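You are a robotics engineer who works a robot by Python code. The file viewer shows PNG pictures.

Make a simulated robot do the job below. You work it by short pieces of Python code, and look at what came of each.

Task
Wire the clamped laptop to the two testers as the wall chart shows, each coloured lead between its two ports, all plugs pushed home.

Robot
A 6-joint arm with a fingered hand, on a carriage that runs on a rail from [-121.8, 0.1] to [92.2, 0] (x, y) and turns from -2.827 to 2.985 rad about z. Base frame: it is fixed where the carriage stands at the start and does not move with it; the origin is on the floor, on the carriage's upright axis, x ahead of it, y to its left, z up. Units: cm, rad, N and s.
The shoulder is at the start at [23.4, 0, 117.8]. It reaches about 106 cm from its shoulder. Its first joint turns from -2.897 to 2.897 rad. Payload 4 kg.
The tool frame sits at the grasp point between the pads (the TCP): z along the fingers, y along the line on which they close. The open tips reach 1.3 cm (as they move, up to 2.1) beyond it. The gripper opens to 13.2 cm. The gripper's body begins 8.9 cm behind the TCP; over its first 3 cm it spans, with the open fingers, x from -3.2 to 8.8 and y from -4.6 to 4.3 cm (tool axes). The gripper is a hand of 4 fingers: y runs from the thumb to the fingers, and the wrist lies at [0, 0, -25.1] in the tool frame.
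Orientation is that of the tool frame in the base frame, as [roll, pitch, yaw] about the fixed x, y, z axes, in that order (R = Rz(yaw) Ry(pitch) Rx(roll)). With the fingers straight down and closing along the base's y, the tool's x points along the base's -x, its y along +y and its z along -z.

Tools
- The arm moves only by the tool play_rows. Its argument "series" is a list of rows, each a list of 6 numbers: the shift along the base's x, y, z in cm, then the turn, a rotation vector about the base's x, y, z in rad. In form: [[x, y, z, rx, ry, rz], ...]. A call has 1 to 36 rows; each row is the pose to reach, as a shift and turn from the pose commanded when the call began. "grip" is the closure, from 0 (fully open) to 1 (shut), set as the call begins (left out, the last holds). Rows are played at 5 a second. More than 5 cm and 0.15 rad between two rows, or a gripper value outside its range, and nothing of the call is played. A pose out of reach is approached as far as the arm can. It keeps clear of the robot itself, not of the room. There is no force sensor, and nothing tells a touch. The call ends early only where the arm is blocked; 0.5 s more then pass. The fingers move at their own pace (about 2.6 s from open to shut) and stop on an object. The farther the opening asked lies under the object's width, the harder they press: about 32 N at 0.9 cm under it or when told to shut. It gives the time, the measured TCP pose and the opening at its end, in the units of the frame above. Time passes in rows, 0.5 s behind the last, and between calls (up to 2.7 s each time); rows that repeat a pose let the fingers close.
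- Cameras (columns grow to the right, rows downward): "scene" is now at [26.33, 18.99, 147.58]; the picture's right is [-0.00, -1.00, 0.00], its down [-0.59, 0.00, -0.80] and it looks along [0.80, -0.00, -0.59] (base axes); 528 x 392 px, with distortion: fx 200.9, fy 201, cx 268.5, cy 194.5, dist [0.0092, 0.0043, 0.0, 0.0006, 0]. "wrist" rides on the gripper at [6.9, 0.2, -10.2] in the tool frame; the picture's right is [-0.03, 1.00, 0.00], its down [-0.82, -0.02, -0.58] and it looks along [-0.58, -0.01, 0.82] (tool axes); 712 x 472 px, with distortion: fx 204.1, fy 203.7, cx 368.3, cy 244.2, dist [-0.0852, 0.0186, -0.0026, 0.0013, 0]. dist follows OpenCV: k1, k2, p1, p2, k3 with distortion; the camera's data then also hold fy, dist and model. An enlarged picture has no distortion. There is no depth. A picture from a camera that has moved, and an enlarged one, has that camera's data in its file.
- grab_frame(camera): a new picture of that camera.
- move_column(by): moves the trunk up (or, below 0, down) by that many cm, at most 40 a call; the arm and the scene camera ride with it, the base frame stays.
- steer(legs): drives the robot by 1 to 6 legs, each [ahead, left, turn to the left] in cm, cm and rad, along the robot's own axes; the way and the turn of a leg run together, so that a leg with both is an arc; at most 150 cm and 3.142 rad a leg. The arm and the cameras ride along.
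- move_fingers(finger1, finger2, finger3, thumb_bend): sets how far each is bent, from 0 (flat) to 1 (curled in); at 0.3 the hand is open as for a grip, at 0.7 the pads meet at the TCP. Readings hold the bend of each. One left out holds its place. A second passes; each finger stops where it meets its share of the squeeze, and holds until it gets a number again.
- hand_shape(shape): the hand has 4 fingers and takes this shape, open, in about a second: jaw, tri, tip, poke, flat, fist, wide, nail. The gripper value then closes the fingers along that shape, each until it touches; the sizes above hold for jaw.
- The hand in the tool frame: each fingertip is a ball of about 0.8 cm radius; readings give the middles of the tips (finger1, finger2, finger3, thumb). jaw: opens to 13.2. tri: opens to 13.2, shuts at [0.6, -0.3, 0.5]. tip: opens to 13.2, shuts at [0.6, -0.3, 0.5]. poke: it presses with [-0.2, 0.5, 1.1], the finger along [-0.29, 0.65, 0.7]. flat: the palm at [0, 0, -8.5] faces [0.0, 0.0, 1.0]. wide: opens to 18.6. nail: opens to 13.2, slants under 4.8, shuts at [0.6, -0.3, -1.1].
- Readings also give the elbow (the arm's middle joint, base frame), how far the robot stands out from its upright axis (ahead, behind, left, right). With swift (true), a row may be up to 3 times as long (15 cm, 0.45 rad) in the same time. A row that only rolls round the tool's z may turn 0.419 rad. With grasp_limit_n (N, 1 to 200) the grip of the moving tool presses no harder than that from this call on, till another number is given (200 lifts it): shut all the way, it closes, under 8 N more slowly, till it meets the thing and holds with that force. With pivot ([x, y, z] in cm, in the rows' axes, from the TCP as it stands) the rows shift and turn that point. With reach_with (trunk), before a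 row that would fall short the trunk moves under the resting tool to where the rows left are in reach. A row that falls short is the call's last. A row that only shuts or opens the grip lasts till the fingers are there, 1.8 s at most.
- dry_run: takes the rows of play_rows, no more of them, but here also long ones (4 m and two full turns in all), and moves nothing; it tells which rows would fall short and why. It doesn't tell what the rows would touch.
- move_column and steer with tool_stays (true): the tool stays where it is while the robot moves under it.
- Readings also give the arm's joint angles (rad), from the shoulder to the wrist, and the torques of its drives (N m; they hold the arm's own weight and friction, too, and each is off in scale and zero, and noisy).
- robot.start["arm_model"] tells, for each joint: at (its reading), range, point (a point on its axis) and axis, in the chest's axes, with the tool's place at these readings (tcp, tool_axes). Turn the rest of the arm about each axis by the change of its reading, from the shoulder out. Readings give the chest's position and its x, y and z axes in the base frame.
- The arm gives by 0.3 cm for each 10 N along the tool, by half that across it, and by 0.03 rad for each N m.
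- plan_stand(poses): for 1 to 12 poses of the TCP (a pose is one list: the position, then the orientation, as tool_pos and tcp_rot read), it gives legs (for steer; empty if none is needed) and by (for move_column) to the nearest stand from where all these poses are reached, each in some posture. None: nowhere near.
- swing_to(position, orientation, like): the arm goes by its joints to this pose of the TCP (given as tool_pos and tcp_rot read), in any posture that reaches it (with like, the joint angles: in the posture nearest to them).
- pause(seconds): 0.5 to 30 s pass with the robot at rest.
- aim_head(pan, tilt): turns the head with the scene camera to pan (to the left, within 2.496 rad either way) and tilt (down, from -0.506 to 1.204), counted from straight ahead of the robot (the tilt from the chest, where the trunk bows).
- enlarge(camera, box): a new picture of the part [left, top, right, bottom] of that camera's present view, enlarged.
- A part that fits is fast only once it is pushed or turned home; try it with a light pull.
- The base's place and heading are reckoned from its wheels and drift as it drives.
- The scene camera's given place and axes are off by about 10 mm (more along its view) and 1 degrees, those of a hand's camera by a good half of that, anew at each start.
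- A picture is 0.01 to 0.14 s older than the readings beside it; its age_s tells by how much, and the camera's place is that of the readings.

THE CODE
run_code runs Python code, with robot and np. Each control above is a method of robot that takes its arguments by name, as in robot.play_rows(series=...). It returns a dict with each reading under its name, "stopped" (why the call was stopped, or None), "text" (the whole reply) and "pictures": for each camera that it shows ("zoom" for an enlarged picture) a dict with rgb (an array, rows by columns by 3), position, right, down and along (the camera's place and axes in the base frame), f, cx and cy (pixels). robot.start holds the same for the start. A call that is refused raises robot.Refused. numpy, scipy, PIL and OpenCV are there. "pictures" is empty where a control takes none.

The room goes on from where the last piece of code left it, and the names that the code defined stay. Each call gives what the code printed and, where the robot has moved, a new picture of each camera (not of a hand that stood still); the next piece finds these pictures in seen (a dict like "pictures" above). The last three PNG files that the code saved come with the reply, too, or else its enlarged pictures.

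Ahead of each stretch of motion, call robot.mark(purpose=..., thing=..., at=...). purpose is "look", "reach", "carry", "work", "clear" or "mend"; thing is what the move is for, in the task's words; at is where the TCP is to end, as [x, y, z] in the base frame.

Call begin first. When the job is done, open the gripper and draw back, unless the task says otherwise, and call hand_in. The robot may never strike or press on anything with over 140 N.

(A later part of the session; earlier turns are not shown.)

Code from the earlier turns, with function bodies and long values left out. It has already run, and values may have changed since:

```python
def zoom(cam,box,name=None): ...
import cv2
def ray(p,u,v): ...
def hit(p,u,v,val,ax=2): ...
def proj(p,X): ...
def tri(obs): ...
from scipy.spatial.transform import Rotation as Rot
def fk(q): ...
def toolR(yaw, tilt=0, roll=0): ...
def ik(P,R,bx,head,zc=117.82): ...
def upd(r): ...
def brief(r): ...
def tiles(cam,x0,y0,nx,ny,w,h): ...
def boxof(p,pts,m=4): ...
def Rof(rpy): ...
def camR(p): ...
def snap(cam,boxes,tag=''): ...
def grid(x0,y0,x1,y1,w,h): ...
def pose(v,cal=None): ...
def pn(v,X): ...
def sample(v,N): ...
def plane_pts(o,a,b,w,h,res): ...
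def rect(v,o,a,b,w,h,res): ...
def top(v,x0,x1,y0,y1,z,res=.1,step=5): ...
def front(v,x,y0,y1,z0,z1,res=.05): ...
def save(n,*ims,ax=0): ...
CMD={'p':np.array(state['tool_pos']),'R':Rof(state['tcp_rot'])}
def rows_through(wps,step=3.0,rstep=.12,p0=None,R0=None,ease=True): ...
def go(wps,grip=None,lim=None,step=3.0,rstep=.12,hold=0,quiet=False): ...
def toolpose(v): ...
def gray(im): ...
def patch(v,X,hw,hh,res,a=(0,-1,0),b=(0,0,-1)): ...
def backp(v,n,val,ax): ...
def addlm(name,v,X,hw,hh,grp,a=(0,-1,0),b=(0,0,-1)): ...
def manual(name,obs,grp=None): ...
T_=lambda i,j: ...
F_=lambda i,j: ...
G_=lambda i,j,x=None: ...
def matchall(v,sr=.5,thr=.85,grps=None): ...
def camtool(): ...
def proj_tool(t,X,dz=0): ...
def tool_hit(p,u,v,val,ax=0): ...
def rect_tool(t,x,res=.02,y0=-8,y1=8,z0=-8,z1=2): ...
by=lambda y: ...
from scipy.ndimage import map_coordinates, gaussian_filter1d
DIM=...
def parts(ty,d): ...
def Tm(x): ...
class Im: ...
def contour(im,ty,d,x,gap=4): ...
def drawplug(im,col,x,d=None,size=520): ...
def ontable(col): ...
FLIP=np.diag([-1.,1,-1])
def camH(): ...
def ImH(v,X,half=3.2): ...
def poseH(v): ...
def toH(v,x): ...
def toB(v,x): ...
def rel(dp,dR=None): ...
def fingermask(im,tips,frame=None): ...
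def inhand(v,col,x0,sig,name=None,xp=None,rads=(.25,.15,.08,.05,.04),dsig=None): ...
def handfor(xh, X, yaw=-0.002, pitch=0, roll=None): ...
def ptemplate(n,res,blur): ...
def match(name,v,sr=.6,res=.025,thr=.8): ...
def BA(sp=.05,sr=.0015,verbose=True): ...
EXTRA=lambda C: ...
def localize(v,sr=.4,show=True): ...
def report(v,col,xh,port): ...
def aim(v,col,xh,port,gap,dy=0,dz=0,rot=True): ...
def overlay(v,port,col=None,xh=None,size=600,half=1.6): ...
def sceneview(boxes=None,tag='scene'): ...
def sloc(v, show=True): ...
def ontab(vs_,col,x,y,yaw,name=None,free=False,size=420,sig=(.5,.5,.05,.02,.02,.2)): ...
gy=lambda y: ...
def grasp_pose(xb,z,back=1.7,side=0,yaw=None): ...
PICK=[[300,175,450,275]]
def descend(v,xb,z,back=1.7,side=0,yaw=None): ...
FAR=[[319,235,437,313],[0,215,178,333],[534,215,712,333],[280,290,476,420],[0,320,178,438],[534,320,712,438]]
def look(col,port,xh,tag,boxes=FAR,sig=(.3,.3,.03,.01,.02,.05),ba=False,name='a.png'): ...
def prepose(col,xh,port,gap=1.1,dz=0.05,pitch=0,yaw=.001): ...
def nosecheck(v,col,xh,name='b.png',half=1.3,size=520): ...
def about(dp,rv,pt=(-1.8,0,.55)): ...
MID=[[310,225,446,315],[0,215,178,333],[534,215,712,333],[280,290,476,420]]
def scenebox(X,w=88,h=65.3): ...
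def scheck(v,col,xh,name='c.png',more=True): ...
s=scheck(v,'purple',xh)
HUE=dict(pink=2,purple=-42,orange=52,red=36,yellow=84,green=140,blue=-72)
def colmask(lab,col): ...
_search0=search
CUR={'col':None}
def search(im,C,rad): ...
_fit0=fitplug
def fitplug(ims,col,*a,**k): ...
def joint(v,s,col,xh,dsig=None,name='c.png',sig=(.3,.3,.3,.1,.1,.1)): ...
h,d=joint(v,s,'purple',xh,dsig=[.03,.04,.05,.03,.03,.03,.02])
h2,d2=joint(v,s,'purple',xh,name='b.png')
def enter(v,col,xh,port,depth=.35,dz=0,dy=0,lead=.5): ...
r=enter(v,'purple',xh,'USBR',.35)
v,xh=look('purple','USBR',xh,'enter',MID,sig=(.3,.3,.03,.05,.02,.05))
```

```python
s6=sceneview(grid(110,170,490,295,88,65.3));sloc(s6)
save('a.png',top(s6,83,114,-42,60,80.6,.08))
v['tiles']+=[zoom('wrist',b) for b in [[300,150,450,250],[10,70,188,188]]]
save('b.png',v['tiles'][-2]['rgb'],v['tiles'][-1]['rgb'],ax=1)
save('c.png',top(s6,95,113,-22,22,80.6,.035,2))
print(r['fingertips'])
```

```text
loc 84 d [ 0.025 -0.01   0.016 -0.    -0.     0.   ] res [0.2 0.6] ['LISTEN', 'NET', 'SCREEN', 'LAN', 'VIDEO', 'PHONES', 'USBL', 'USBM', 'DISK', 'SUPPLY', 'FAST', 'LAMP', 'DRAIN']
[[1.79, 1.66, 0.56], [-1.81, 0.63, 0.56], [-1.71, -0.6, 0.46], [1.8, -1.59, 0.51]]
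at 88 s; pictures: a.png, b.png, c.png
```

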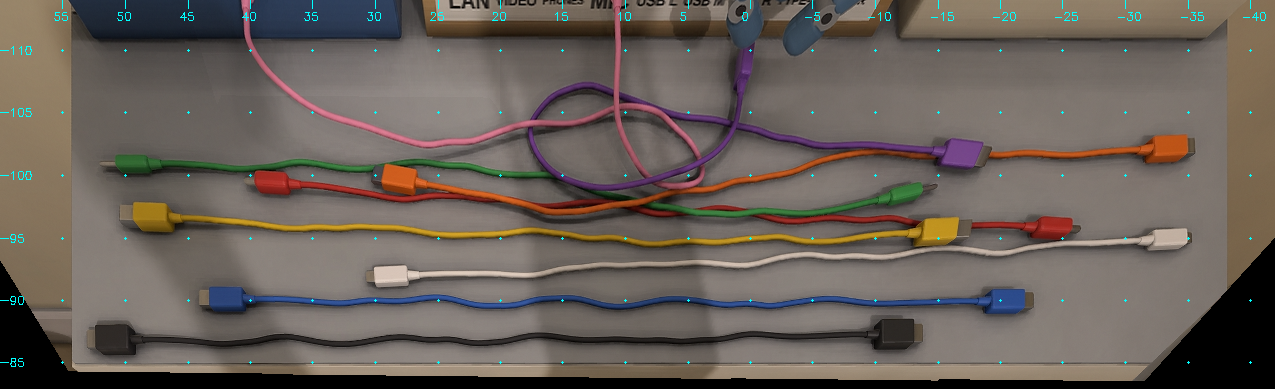

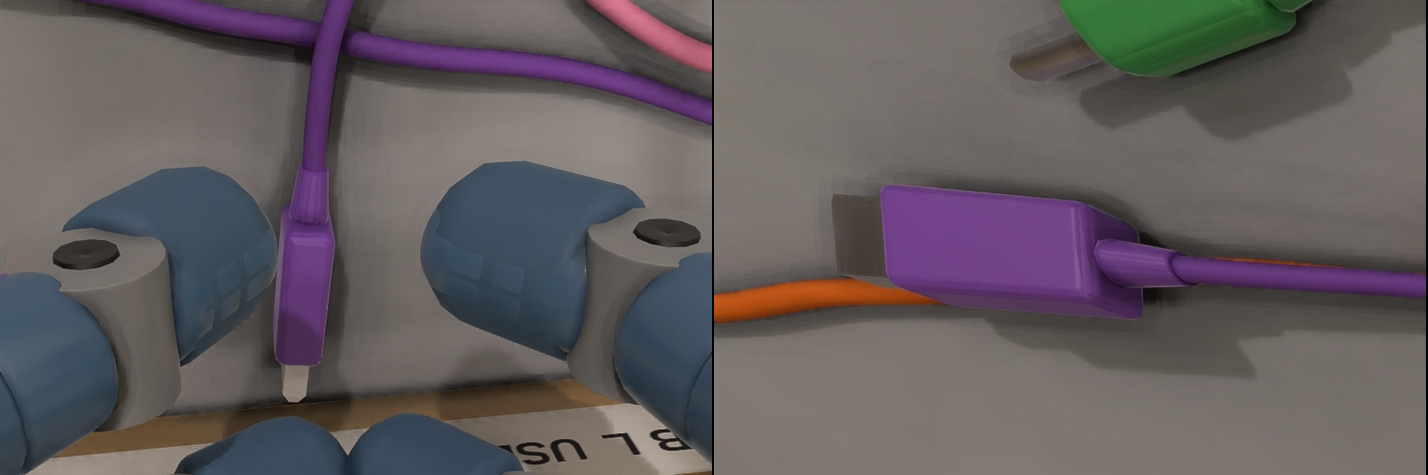

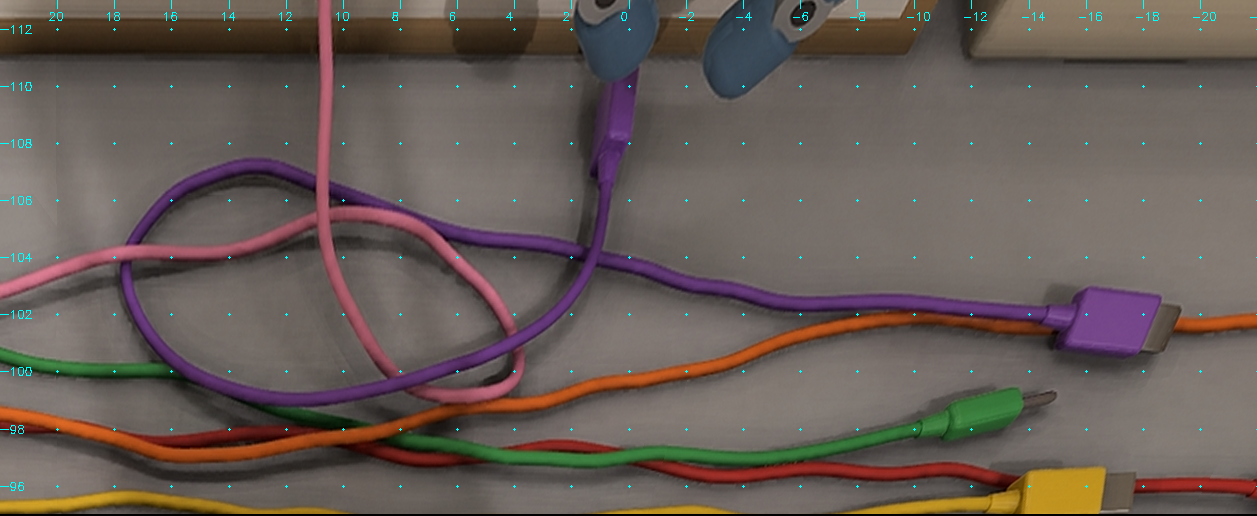

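```python
robot.mark(purpose='mend',thing='purple lead, left plug',at=[106.2,0.2,84.5])
r=go([([106.0,.2,85.8],toolR(0))],step=1.2,rstep=.08)
r=robot.hand_shape(shape='nail');brief(r)
r=go([([106.1,-.2,84.6],toolR(0))],grip=1-2.6/13.19,lim=7,step=.4,hold=6);print(r['fingertips'])
n1=snap('wrist',[[280,170,460,290],[220,200,520,400]],'nail')
save('a.png',n1['tiles'][0]['rgb']);save('b.png',rect_tool(n1['tiles'][1],-.8))
sb=zoom('scene',[285,180,373,245],'c.png')
```

```text
t 89.3 n 2 stop None pos [105.92, 0.2, 85.81] err [-0.08  0.    0.01] [-0.0026 -0.003   0.0036] w 1.82 bend [0.65, 0.7, 0.71, 0.65] chest [56.78, 0.13, 95.92]
t 90.2 stop None pos [105.94, 0.22, 85.83] rot [-3.14, 0.003, -3.138] w 12.47 bend [0.3, 0.31, 0.31, 0.32] chest [56.78, 0.13, 95.92]
t 92.8 n 10 stop None pos [106.1, -0.01, 84.68] err [0.   0.19 0.08] [-0.0016 -0.003   0.0036] w 2.58 bend [0.68, 0.68, 0.68, 0.52] chest [56.78, 0.13, 95.92]
[[1.82, 2.09, -1.09], [-1.82, 1.99, -1.09], [-1.73, -2.02, -1.11], [1.78, -2.18, -1.09]]
at 93 s; pictures: scene, wrist, a.png, b.png, c.png
```

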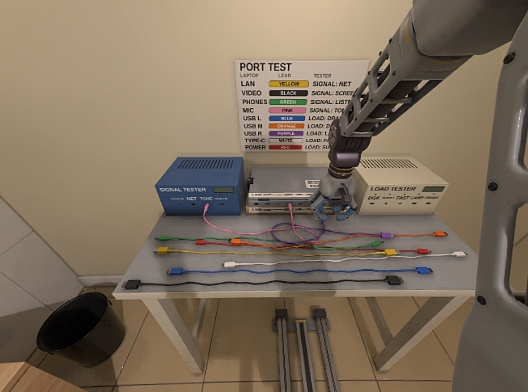

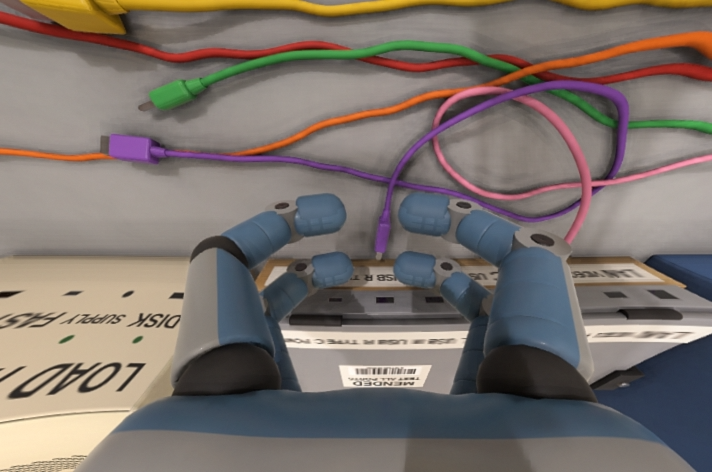

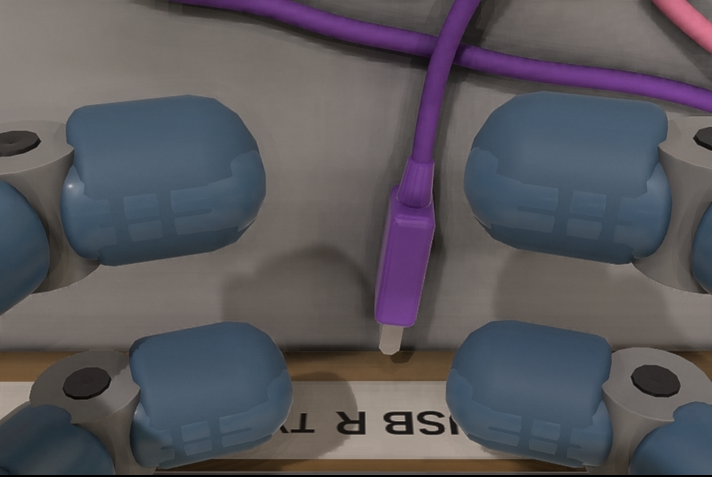

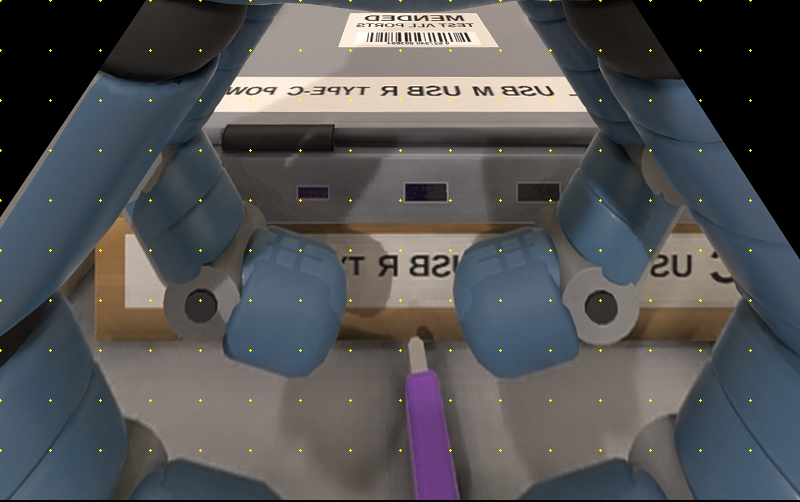

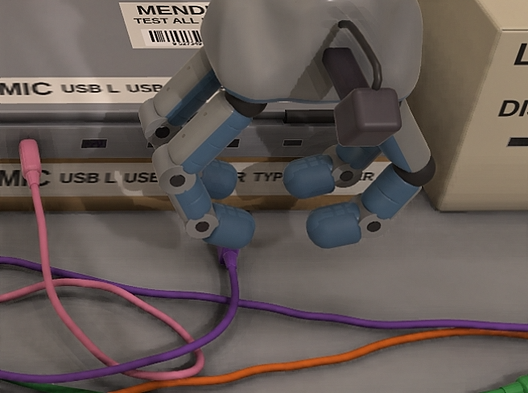

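```python
n1['tiles']+=[zoom('wrist',b) for b in FAR[1:4]];localize(n1)
im=Im(n1,[108.7,.5,80.9],half=3)
xs,d,sd=fitplug([im],'purple',[109.7,.4,80.9,1.571,0,-.08],[.5,.5,.08,.1,.05,.2],rads=(.4,.25,.15,.08,.05));print(xs.round(3),toH(n1,xs).round(2),poseH(n1)[0]-CMD['p'])
save('a.png',drawplug(im,'purple',xs))
```

```text
loc 23 d [ 0.055 -0.06  -0.067  0.     0.001  0.002] res [0.3 2.5] ['LAN', 'VIDEO', 'USBM', 'USBR', 'TYPEC', 'SUPPLY', 'FAST']
[109.777   0.492  80.901   1.624   0.002  -0.106] [ 3.61  0.62 -3.8   1.62  0.01 -0.11] [0.05482208 0.0573508  0.08899089]
at 93 s; pictures: a.png
```

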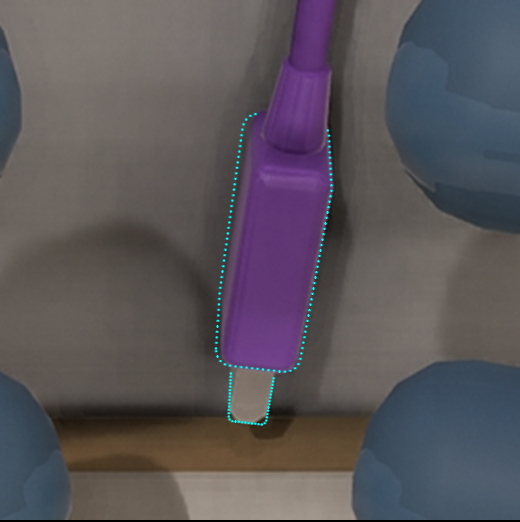

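```python
def ballpose(B,R,zt=-1.1): return np.array(B,float)-R@np.array([-1.8,0,zt]),R
Rg=toolR(-.1,-.08)
r=go([ballpose([108.2,.2,83.2],Rg)+(1.5,),ballpose([108.2,.2,81.55],Rg)+(.9,),ballpose([108.1,-1.15,81.55],Rg)+(.45,)]);print(r['joint torques'])
NB=[[305,215,455,315]]
n2=snap('wrist',NB+FAR[1:4],'purple tipped');localize(n2);save('a.png',n2['tiles'][0]['rgb'])
sb=zoom('scene',[285,190,373,255],'c.png')
```

```text
t 94.8 n 8 stop None pos [106.18, -0.82, 80.54] err [-0.05  0.14 -0.06] [ 0.0056  0.0004 -0.001 ] w 2.57 bend [0.68, 0.68, 0.68, 0.52] chest [56.78, 0.13, 95.92]
[-1.01, -20.36, 0.12, -6.2, -0.07, 0.11, -0.1]
loc 6 d [ 0.042  0.037 -0.076 -0.001 -0.002 -0.001] res [0.5 0.9] ['USBR', 'TYPEC']
at 95 s; pictures: scene, wrist, a.png, c.png
```

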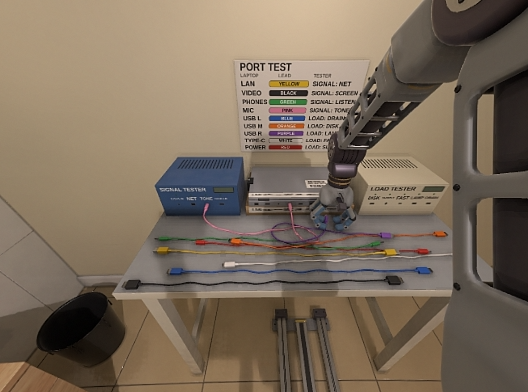

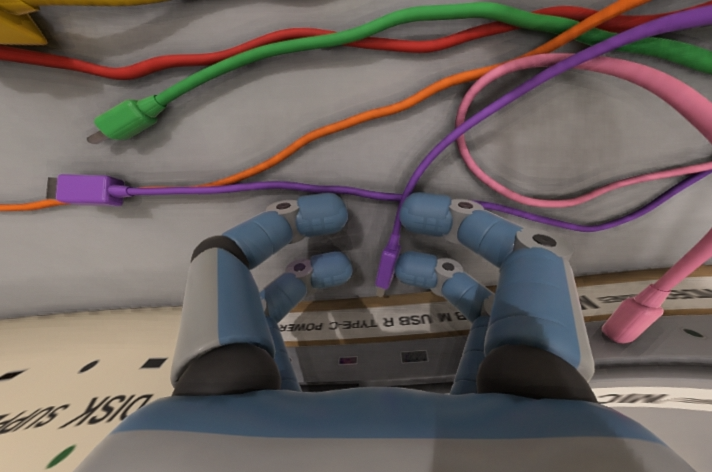

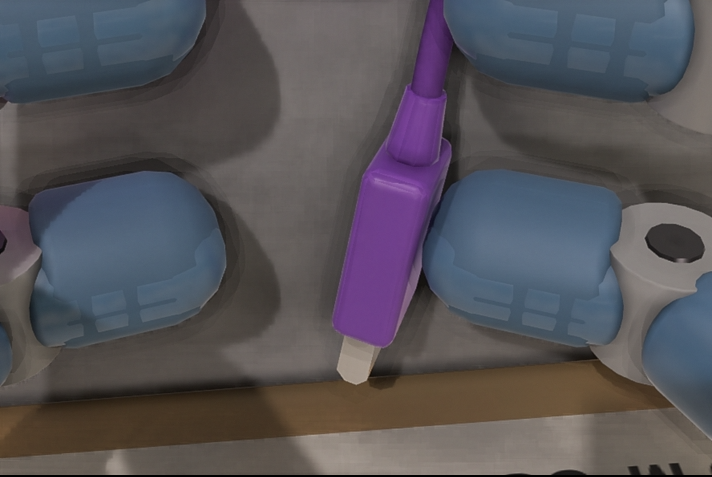

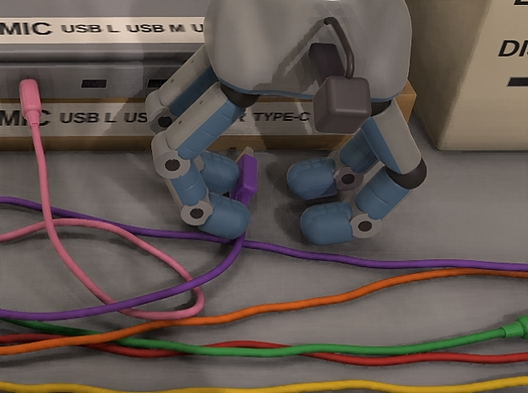

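```python
im=Im(n2,[108.6,-.5,80.9],half=3)
xs2,d,sd=fitplug([im],'purple',[109.6,-.7,80.95,1.85,0,-.27],[.5,.5,.1,.3,.05,.2],rads=(.6,.4,.25,.15,.08,.05));print(xs2.round(3),toH(n2,xs2).round(2))
save('b.png',drawplug(im,'purple',xs2))
Rg=toolR(-.18,-.08)
r=go([ballpose([108.0,-1.75,81.95],Rg)+(.4,),ballpose([107.9,-2.35,82.15],Rg)+(.4,)]);print(r['joint torques'])
n3=snap('wrist',NB+FAR[1:4],'purple tipped2');localize(n3);save('a.png',n3['tiles'][0]['rgb'])
```

```text
[109.617  -0.527  80.901   1.847  -0.004  -0.274] [ 3.28  0.72  0.54  1.86 -0.08 -0.17]
t 96.1 n 4 stop None pos [105.94, -2.0, 81.21] err [-0.11  0.01  0.01] [0.0039 0.0013 0.0021] w 2.57 bend [0.68, 0.68, 0.68, 0.52] chest [56.78, 0.13, 95.92]
[-0.66, -19.58, 0.25, -5.77, -0.12, 0.0, -0.07]
loc 8 d [-0.013  0.07  -0.011 -0.001  0.     0.   ] res [0.6 1.4] ['USBR', 'TYPEC', 'POWER']
at 96 s; pictures: scene, wrist, b.png, a.png
```

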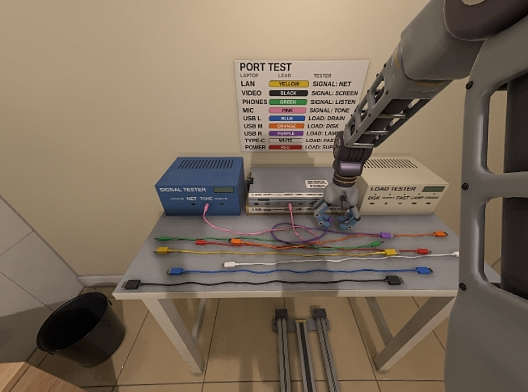

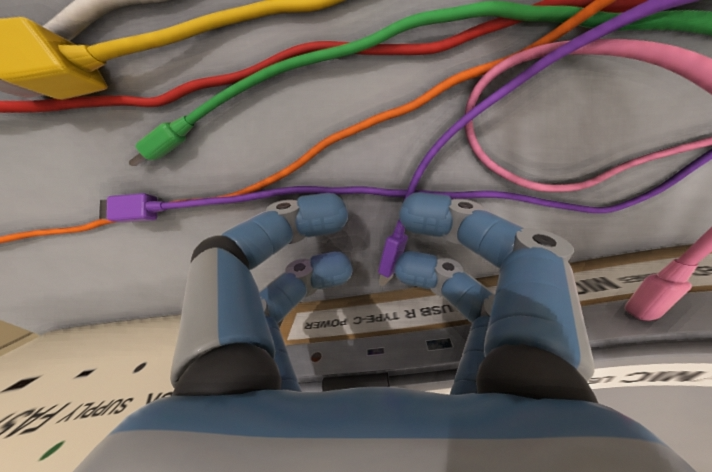

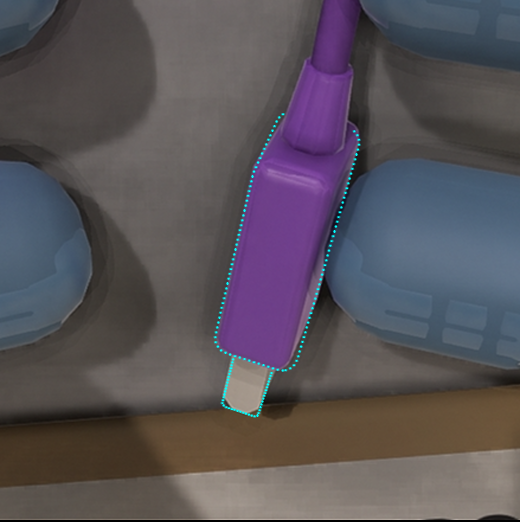

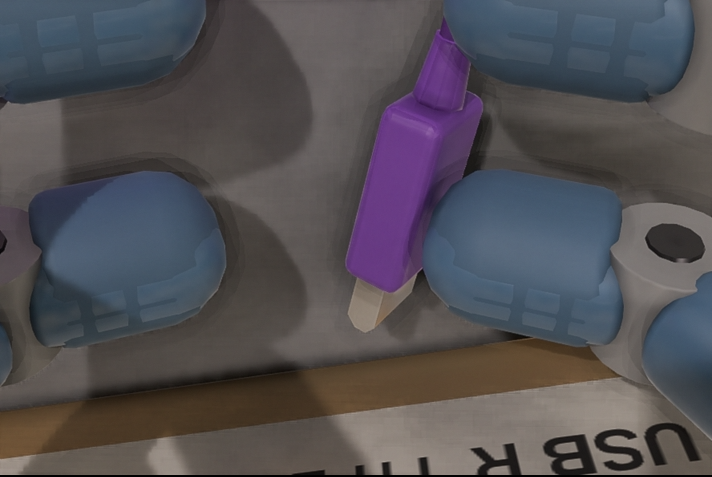

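```python
im=Im(n3,[108.4,-1.3,80.9],half=3)
xs3,d,sd=fitplug([im],'purple',[109.5,-1.5,81.0,2.2,0,-.35],[.5,.5,.1,.3,.05,.2],rads=(.6,.4,.25,.15,.08,.05));print(xs3.round(3),toH(n3,xs3).round(2))
save('b.png',drawplug(im,'purple',xs3))
Rg=toolR(-.25,-.08)
r=go([ballpose([107.6,-2.85,82.15],Rg)+(.4,),ballpose([107.4,-3.3,81.95],Rg)+(.4,)]);print(r['joint torques'])
n4=snap('wrist',NB+FAR[1:4],'purple tipped3');localize(n4);save('a.png',n4['tiles'][0]['rgb'])
```

```text
[109.008  -1.519  80.976   2.087  -0.075  -0.398] [ 2.86  1.   -0.03  2.1  -0.15 -0.22]
t 97.3 n 4 stop None pos [105.67, -2.69, 81.02] err [0.09 0.14 0.02] [0.0042 0.002  0.0011] w 2.57 bend [0.68, 0.68, 0.68, 0.52] chest [56.78, 0.13, 95.92]
[0.14, -20.28, 0.1, -5.79, -0.19, -0.03, -0.12]
loc 10 d [-0.044  0.048 -0.005 -0.     0.     0.   ] res [0.6 2.9] ['USBL', 'TYPEC', 'POWER']
at 97 s; pictures: scene, wrist, b.png, a.png
```

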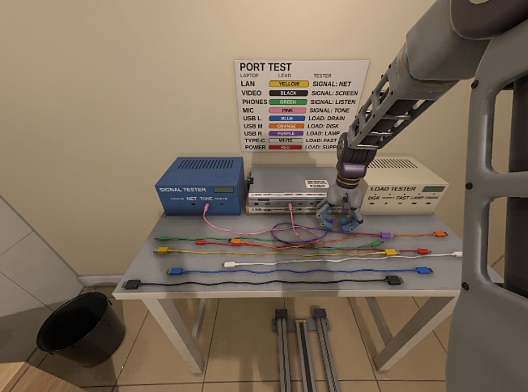

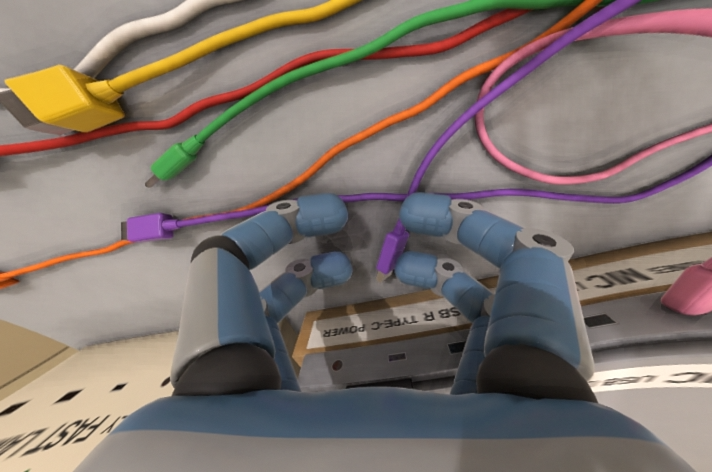

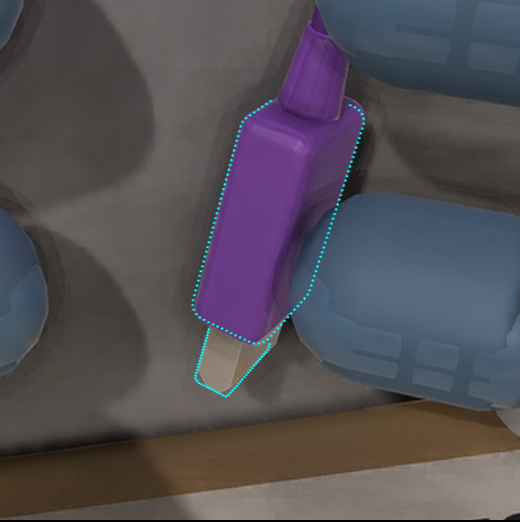

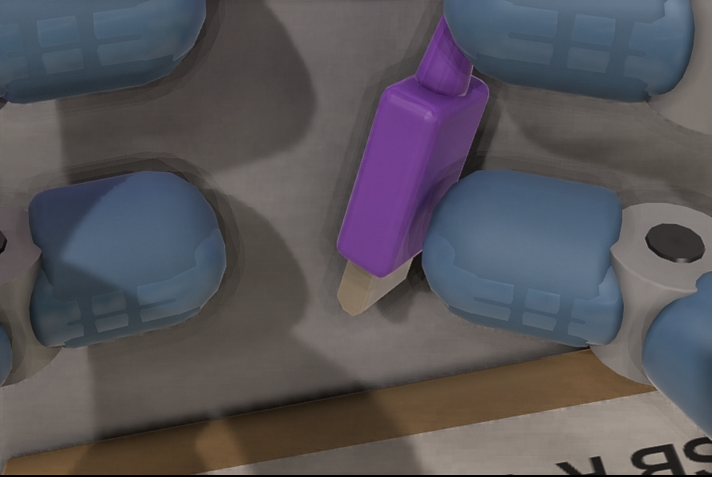

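```python
Rg=toolR(-.35,-.08)
r=go([ballpose([108.0,-1.3,81.8],Rg)+(.7,)]);print(r['joint torques'])
n5=snap('wrist',NB+FAR[1:4],'purple tipped4');localize(n5);save('a.png',n5['tiles'][0]['rgb'])
im=Im(n5,[107.9,-1.5,80.9],half=3)
xs5,d,sd=fitplug([im],'purple',[108.9,-2.0,80.9,1.6,0,-.45],[.7,.7,.1,.3,.05,.2],rads=(.8,.6,.4,.25,.15,.08,.05));print(xs5.round(3),toH(n5,xs5).round(2))
save('b.png',drawplug(im,'purple',xs5))
```

```text
t 98.7 n 4 stop None pos [106.08, -0.51, 80.83] err [-0.15  0.14 -0.02] [0.0019 0.0036 0.0014] w 2.57 bend [0.68, 0.68, 0.68, 0.52] chest [56.78, 0.13, 95.92]
[-0.17, -19.69, 0.25, -6.13, 0.03, 0.13, -0.11]
loc 8 d [-0.028  0.034 -0.048 -0.001 -0.    -0.   ] res [0.5 0.9] ['USBR', 'TYPEC', 'POWER']
[108.647  -1.77   80.69    1.591  -0.017  -0.37 ] [ 2.74 -0.2  -0.04  1.59 -0.1  -0.02]
at 99 s; pictures: scene, wrist, a.png, b.png
```

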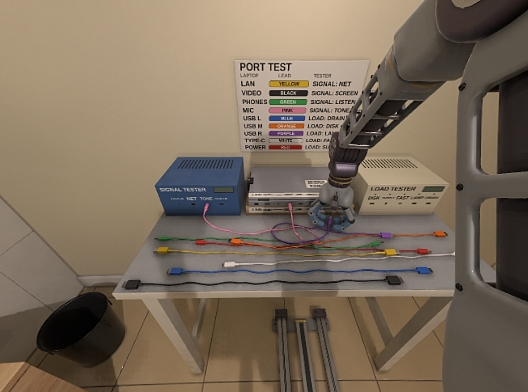

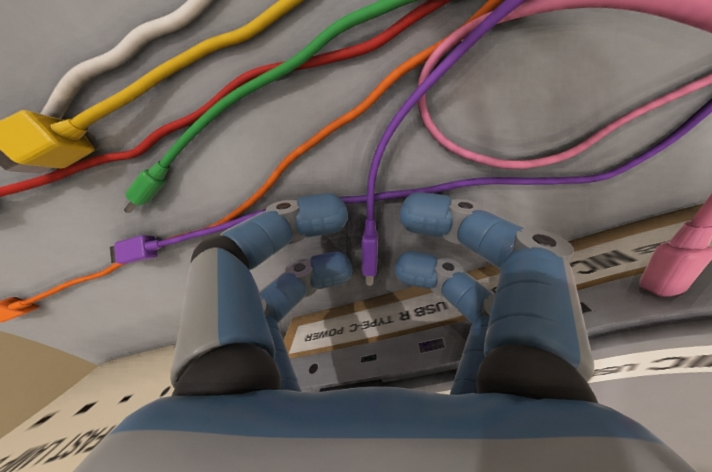

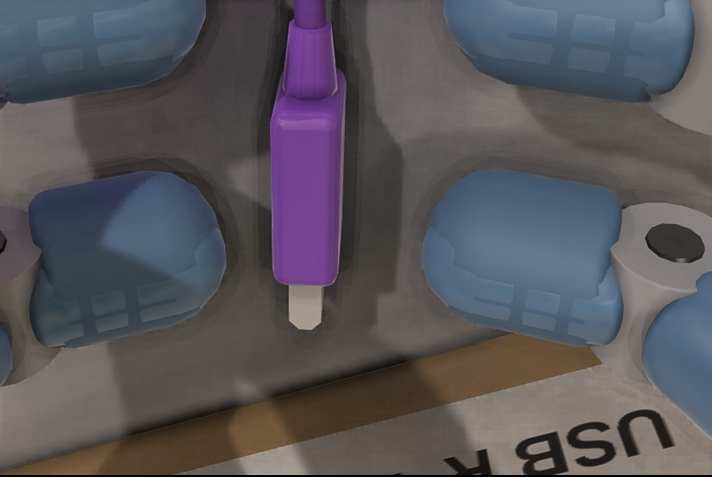

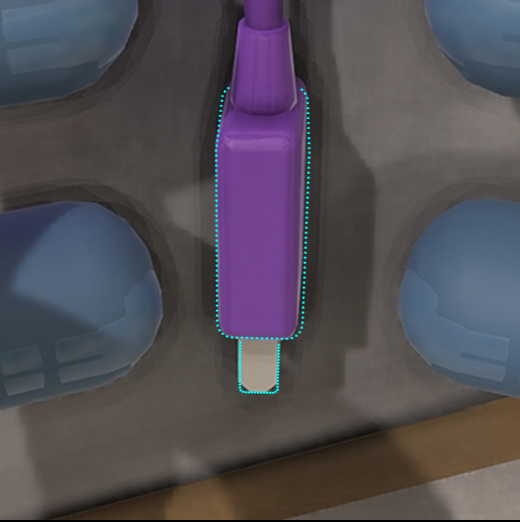

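```python
def relH(d,dyaw=0):
    yw=Rot.from_matrix(CMD['R']@FLIP).as_euler('xyz')[2];Rz=Rot.from_euler('z',yw).as_matrix()
    return about(Rz@np.array(d,float),[0,0,dyaw],(-1.8,0,-1.1))
r=go([relH([-.55,.5,-.1])+(.7,),relH([-.55,1.3,.2])+(.4,),relH([-.55,1.9,.2])+(.4,)]);print(r['joint torques'])
n6=snap('wrist',NB+FAR[1:4],'purple tipped5');localize(n6);save('a.png',n6['tiles'][0]['rgb'])
```

```text
t 100.5 n 7 stop None pos [106.32, 1.28, 80.9] err [-0.05 -0.04 -0.15] [0.0001 0.0021 0.0035] w 2.57 bend [0.68, 0.68, 0.68, 0.52] chest [56.78, 0.13, 95.92]
[-0.49, -20.4, 0.1, -5.45, 0.08, -0.05, -0.1]
loc 6 d [ 0.036  0.011 -0.028 -0.     0.001 -0.   ] res [0.4 0.9] ['USBR', 'TYPEC']
at 101 s; pictures: scene, wrist, a.png
```

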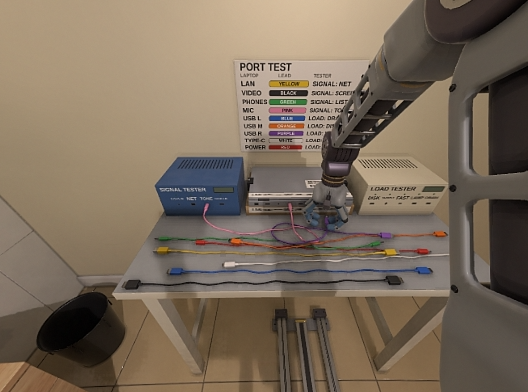

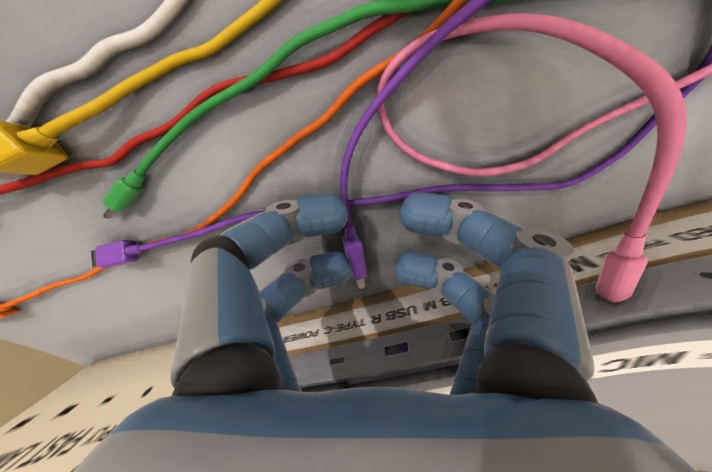

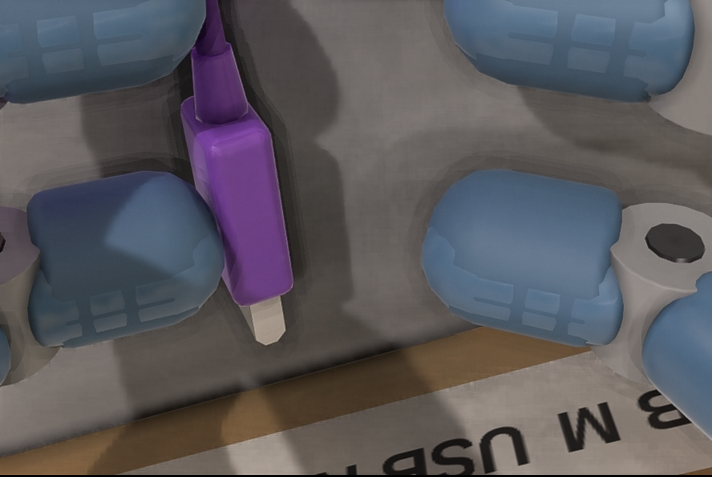

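```python
im=Im(n6,[107.9,-.3,80.9],half=3)
xs6,d,sd=fitplug([im],'purple',[109.0,-.3,80.95,1.25,0,-.2],[.7,.7,.06,.3,.03,.2],rads=(.8,.6,.4,.25,.15,.08,.05));print(xs6.round(3),toH(n6,xs6).round(2))
save('b.png',drawplug(im,'purple',xs6))
t_,Q_=Tm(xs6);cs=[t_+Q_@np.array([-1.35,a*.605,b*.313]) for a in(-1,1) for b in(-1,1)];print(np.round(cs,2))
p_,R_=poseH(n6);print('right ball',(p_+R_@np.array([1.8,-2.02,1.1])).round(2),p_-CMD['p'])
```

```text
[108.792  -0.691  80.904   1.282   0.005  -0.222] [ 2.92 -0.98  0.11  1.27 -0.07  0.13]
[[107.5   -0.27  80.24]
 [107.37  -0.85  80.42]
 [107.58   0.07  81.4 ]
 [107.45  -0.52  81.58]]
right ball [107.47  -1.32  81.98] [ 0.02171873 -0.09125902 -0.01537443]
at 101 s; pictures: b.png
```

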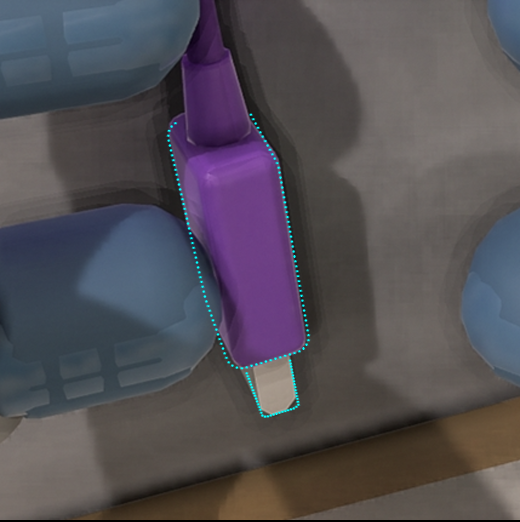

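```python
Rg=toolR(-.25,-.08);lat=np.array([.22,.975,0])
def rb(y,z):
    B=np.array([107.5,-.27,z])+lat*(y+.27)+[0,.07,0];return B-Rg@np.array([-1.8,-2.02,-1.1]),Rg
r=go([rb(-1.3,82.6)+(.7,),rb(-1.18,82.2)+(.5,),rb(-.54,82.33)+(.4,),rb(.28,82.12)+(.45,),rb(.8,81.65)+(.4,)]);print(r['joint torques'])
n7=snap('wrist',[[280,215,430,315]]+FAR[1:4],'purple rolled');localize(n7);save('a.png',n7['tiles'][0]['rgb'])
sb=zoom('scene',[275,190,363,255],'c.png')
```

```text
t 102.6 n 9 stop None pos [106.45, 3.29, 81.0] err [0.04 0.02 0.3 ] [-0.0064 -0.0025 -0.0022] w 2.57 bend [0.68, 0.68, 0.68, 0.52] chest [56.76, 0.13, 95.93]
[-0.76, -15.55, 0.21, -4.31, -0.04, -0.26, -0.14]
loc 8 d [-0.055  0.053  0.002 -0.001  0.002 -0.   ] res [1.  2.2] ['PHONES', 'USBM', 'USBR']
at 103 s; pictures: scene, wrist, a.png, c.png
```

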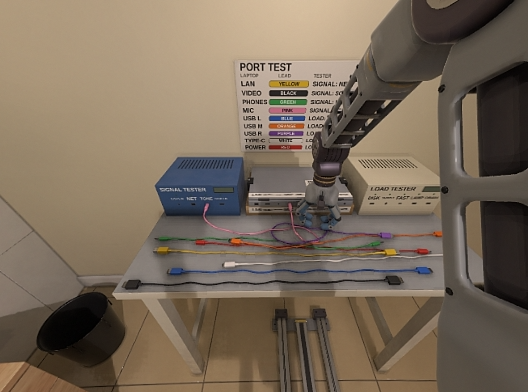

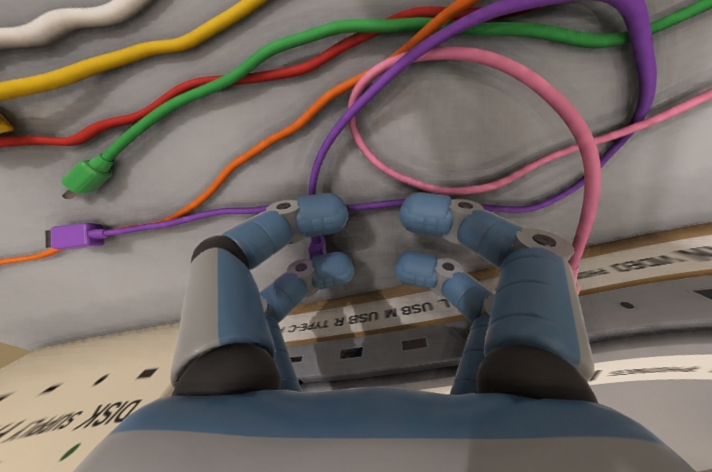

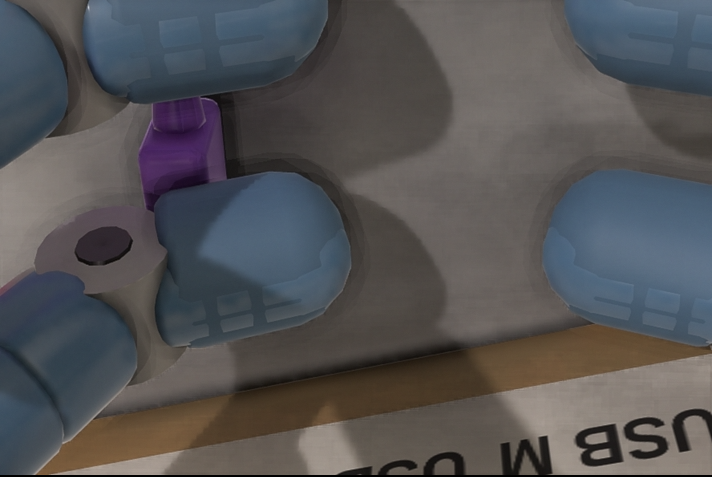

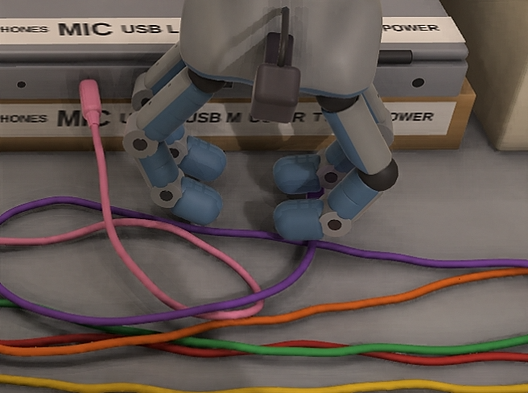

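```python
r=go([relH([0,.5,.15])+(.3,),relH([0,1.1,.05])+(.35,),relH([0,1.6,-.25])+(.35,)]);print(r['joint torques'])
n8=snap('wrist',[[270,215,420,315]]+FAR[1:4],'purple rolled2');localize(n8);save('a.png',n8['tiles'][0]['rgb'])
sb=zoom('scene',[275,190,363,255],'c.png')
```

```text
t 104.8 n 6 stop None pos [106.85, 4.99, 80.66] err [0.04 0.17 0.21] [-0.003  -0.0013  0.0026] w 2.55 bend [0.68, 0.68, 0.69, 0.52] chest [56.77, 0.13, 95.92]
[-0.38, -18.42, 0.37, -4.77, -0.07, -0.05, -0.06]
loc 7 d [-0.028  0.035  0.116  0.002  0.003  0.004] res [0.2 1.8] ['PHONES', 'USBM', 'USBR']
at 105 s; pictures: scene, wrist, a.png, c.png
```

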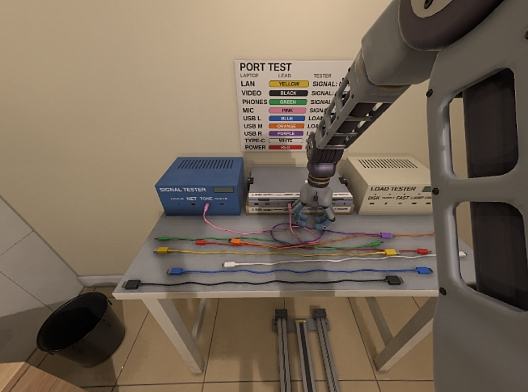

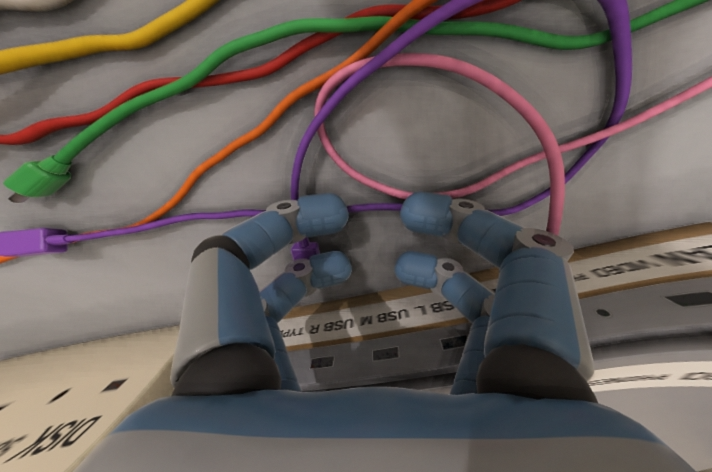

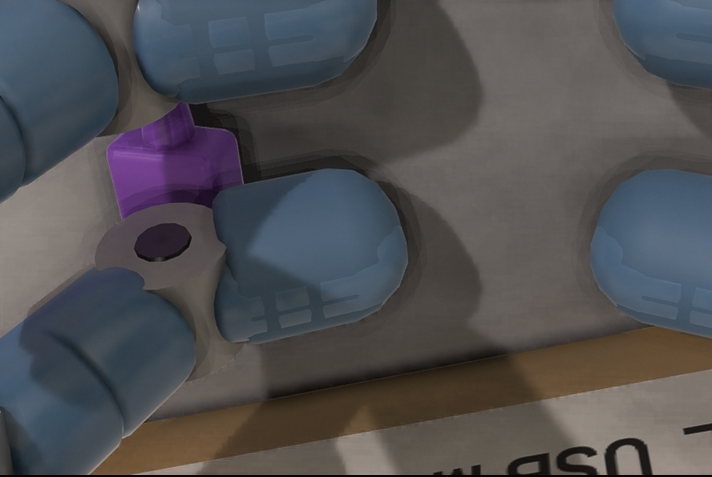

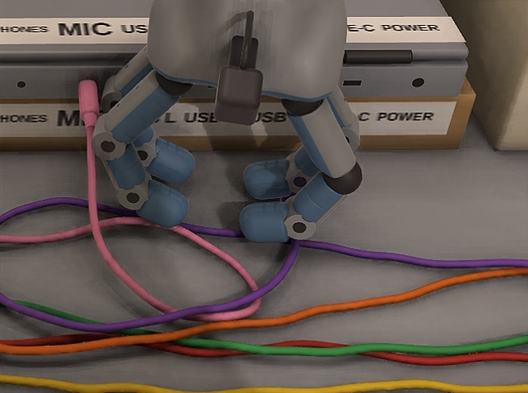

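```python
r=go([relH([0,.1,-.15])+(.4,),relH([0,0,1.2])+(.8,),relH([-.5,-3.9,1.6])+(1.5,)]);print(r['joint torques'])
n9=snap('wrist',NB+FAR[1:4],'purple flat');localize(n9);save('a.png',n9['tiles'][0]['rgb'])
```

```text
t 107.0 n 6 stop None pos [105.21, 1.11, 82.14] err [-0.15 -0.05  0.09] [ 0.0032 -0.0019 -0.0019] w 2.62 bend [0.67, 0.68, 0.68, 0.52] chest [56.78, 0.14, 95.92]
[-1.02, -19.2, 0.42, -5.67, -0.1, 0.13, -0.05]
loc 10 d [-0.033  0.014 -0.012  0.     0.001 -0.002] res [0.5 2. ] ['PHONES', 'USBM', 'USBR', 'TYPEC']
at 107 s; pictures: scene, wrist, a.png
```

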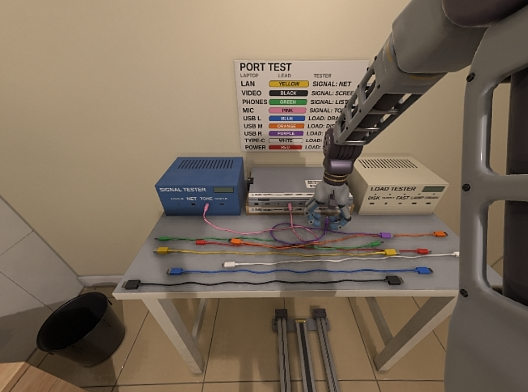

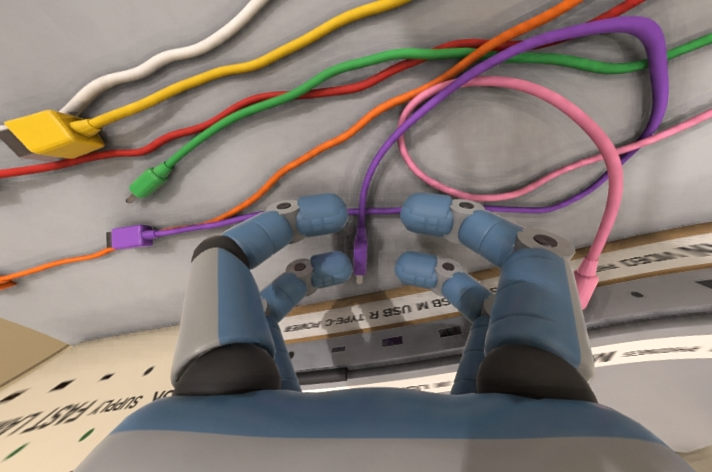

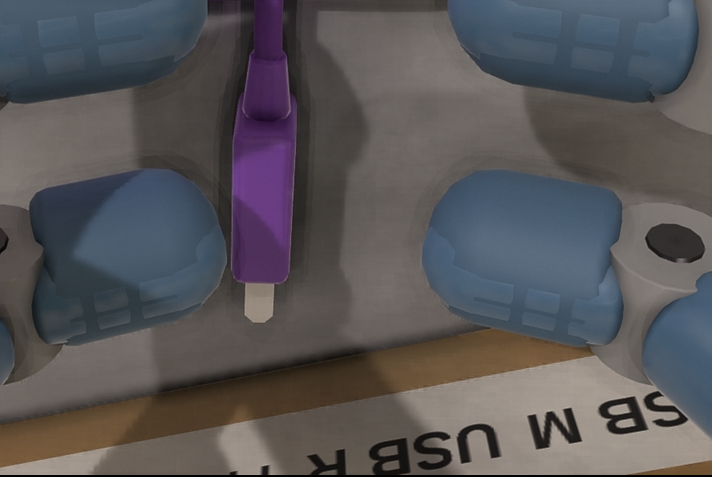

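```python
n9['tiles']+=[zoom('wrist',b) for b in [[75,195,193,273]]]
s7=sceneview([[340,195,428,260],[260,185,348,250]]);sloc(s7)
ims=[Im(n9,[101.7,-17.3,80.9],half=3),Im(s7,[101.7,-17.3,80.9],half=3)]
best=None
for ro in(-.5,0,.5):
    xr,d,sd=fitplug(ims,'purple',[101.6,-18.2,80.9,ro,0,-1.6],[.5,.5,.3,.4,.1,.2],rads=(.5,.3,.2,.12,.08,.06));print(xr.round(3),sd[:6].round(3))
    save({-.5:'a.png',0:'b.png',.5:'c.png'}[ro],*[drawplug(i,'purple',xr,size=400) for i in ims],ax=1)
```

```text
loc 32 d [ 0.031 -0.002  0.048  0.    -0.     0.   ] res [0.2 0.5] ['VIDEO', 'PHONES', 'USBL', 'DISK', 'SUPPLY', 'FAST', 'LAMP']
[101.212 -17.697  81.263  -0.489  -0.101  -1.733] [0.008 0.03  0.022 0.013 0.007 0.004]
[101.273 -17.88   80.912   0.15    0.029  -1.694] [0.006 0.016 0.011 0.011 0.005 0.003]
[101.355 -17.879  80.787   0.584   0.023  -1.687] [0.003 0.006 0.004 0.004 0.002 0.002]
at 107 s; pictures: a.png, b.png, c.png
```

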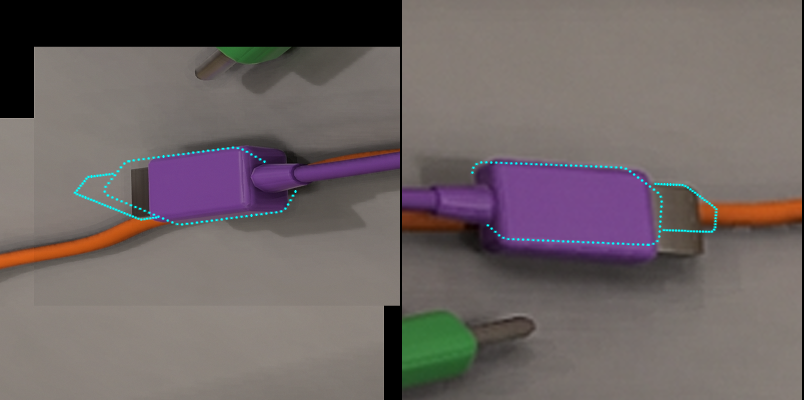

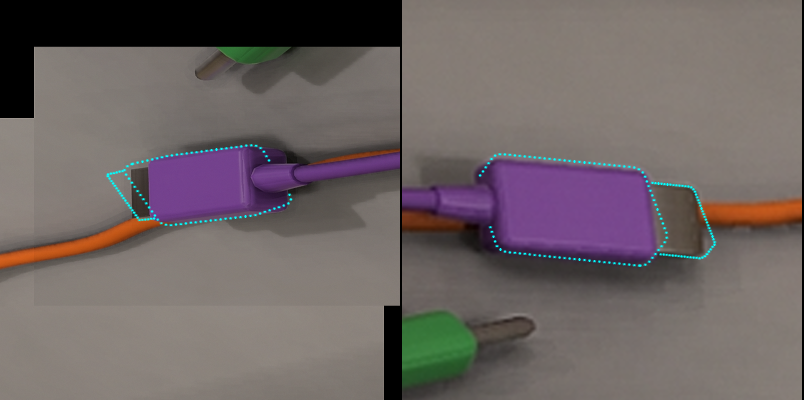

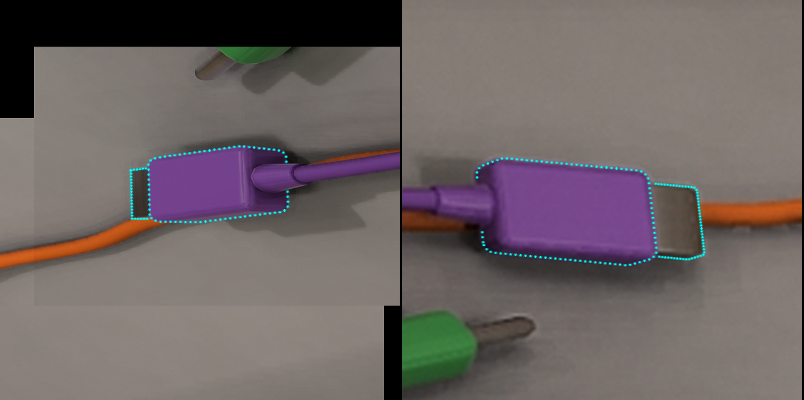

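```python
t_,Q_=Tm(xr);c=t_-Q_[:,0]*1.6;Rg=toolR(-1.687,0,.22)
B=np.array([c[0],c[1],81.42]);hov=ballpose(B+[0,0,2.6],Rg,.55);print(hov[0])
robot.mark(purpose='reach',thing='purple lead, right plug',at=hov[0].round(1).tolist())
r=go([([104.5,.3,85],toolR(-.35),2),([103,-8,87],toolR(-1.0)),(hov[0]+[0,1,1.5],Rg),hov+(1.5,)],rstep=.14)
r=robot.move_fingers(finger2=by(1.95),finger3=by(1.95));brief(r);print(r['fingertips'])
p1=snap('wrist',PICK+[[480,0,712,155],[480,130,712,285]],'purpleR pre');localize(p1)
im=Im(p1,c,half=3);xr2,d,sd=fitplug([im],'purple',xr,[.3,.3,.1,.1,.03,.05]);print(xr2.round(3),toH(p1,xr2).round(2),poseH(p1)[0]-CMD['p'])
save('a.png',drawplug(im,'purple',xr2,size=475),p1['tiles'][0]['rgb'],ax=1)
```

```text
[101.62980741 -14.48890415  84.5567436 ]
t 110.4 n 15 stop None pos [101.7, -14.39, 84.47] err [ 0.07  0.1  -0.09] [ 0.0025 -0.0049  0.0034] w 2.62 bend [0.67, 0.68, 0.68, 0.52] chest [56.78, 0.13, 95.92]
t 111.7 stop None pos [101.69, -14.36, 84.48] rot [2.917, -0.003, 1.46] w 2.67 bend [0.67, 0.7, 0.7, 0.52] chest [56.78, 0.13, 95.92]
[[1.82, 2.11, -1.05], [-1.76, 1.47, -0.77], [-1.7, -1.47, -0.71], [1.75, -2.04, -1.17]]
loc 3 d [ 0.069  0.06  -0.062 -0.     0.001  0.001] res [0.2 0.2] ['POWER']
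[101.336 -17.899  80.732   0.548   0.027  -1.693] [ 3.33 -0.75 -3.75  0.32  0.02 -0.01] [-0.02188747 -0.09761423  0.01125945]
at 112 s; pictures: scene, wrist, a.png
```

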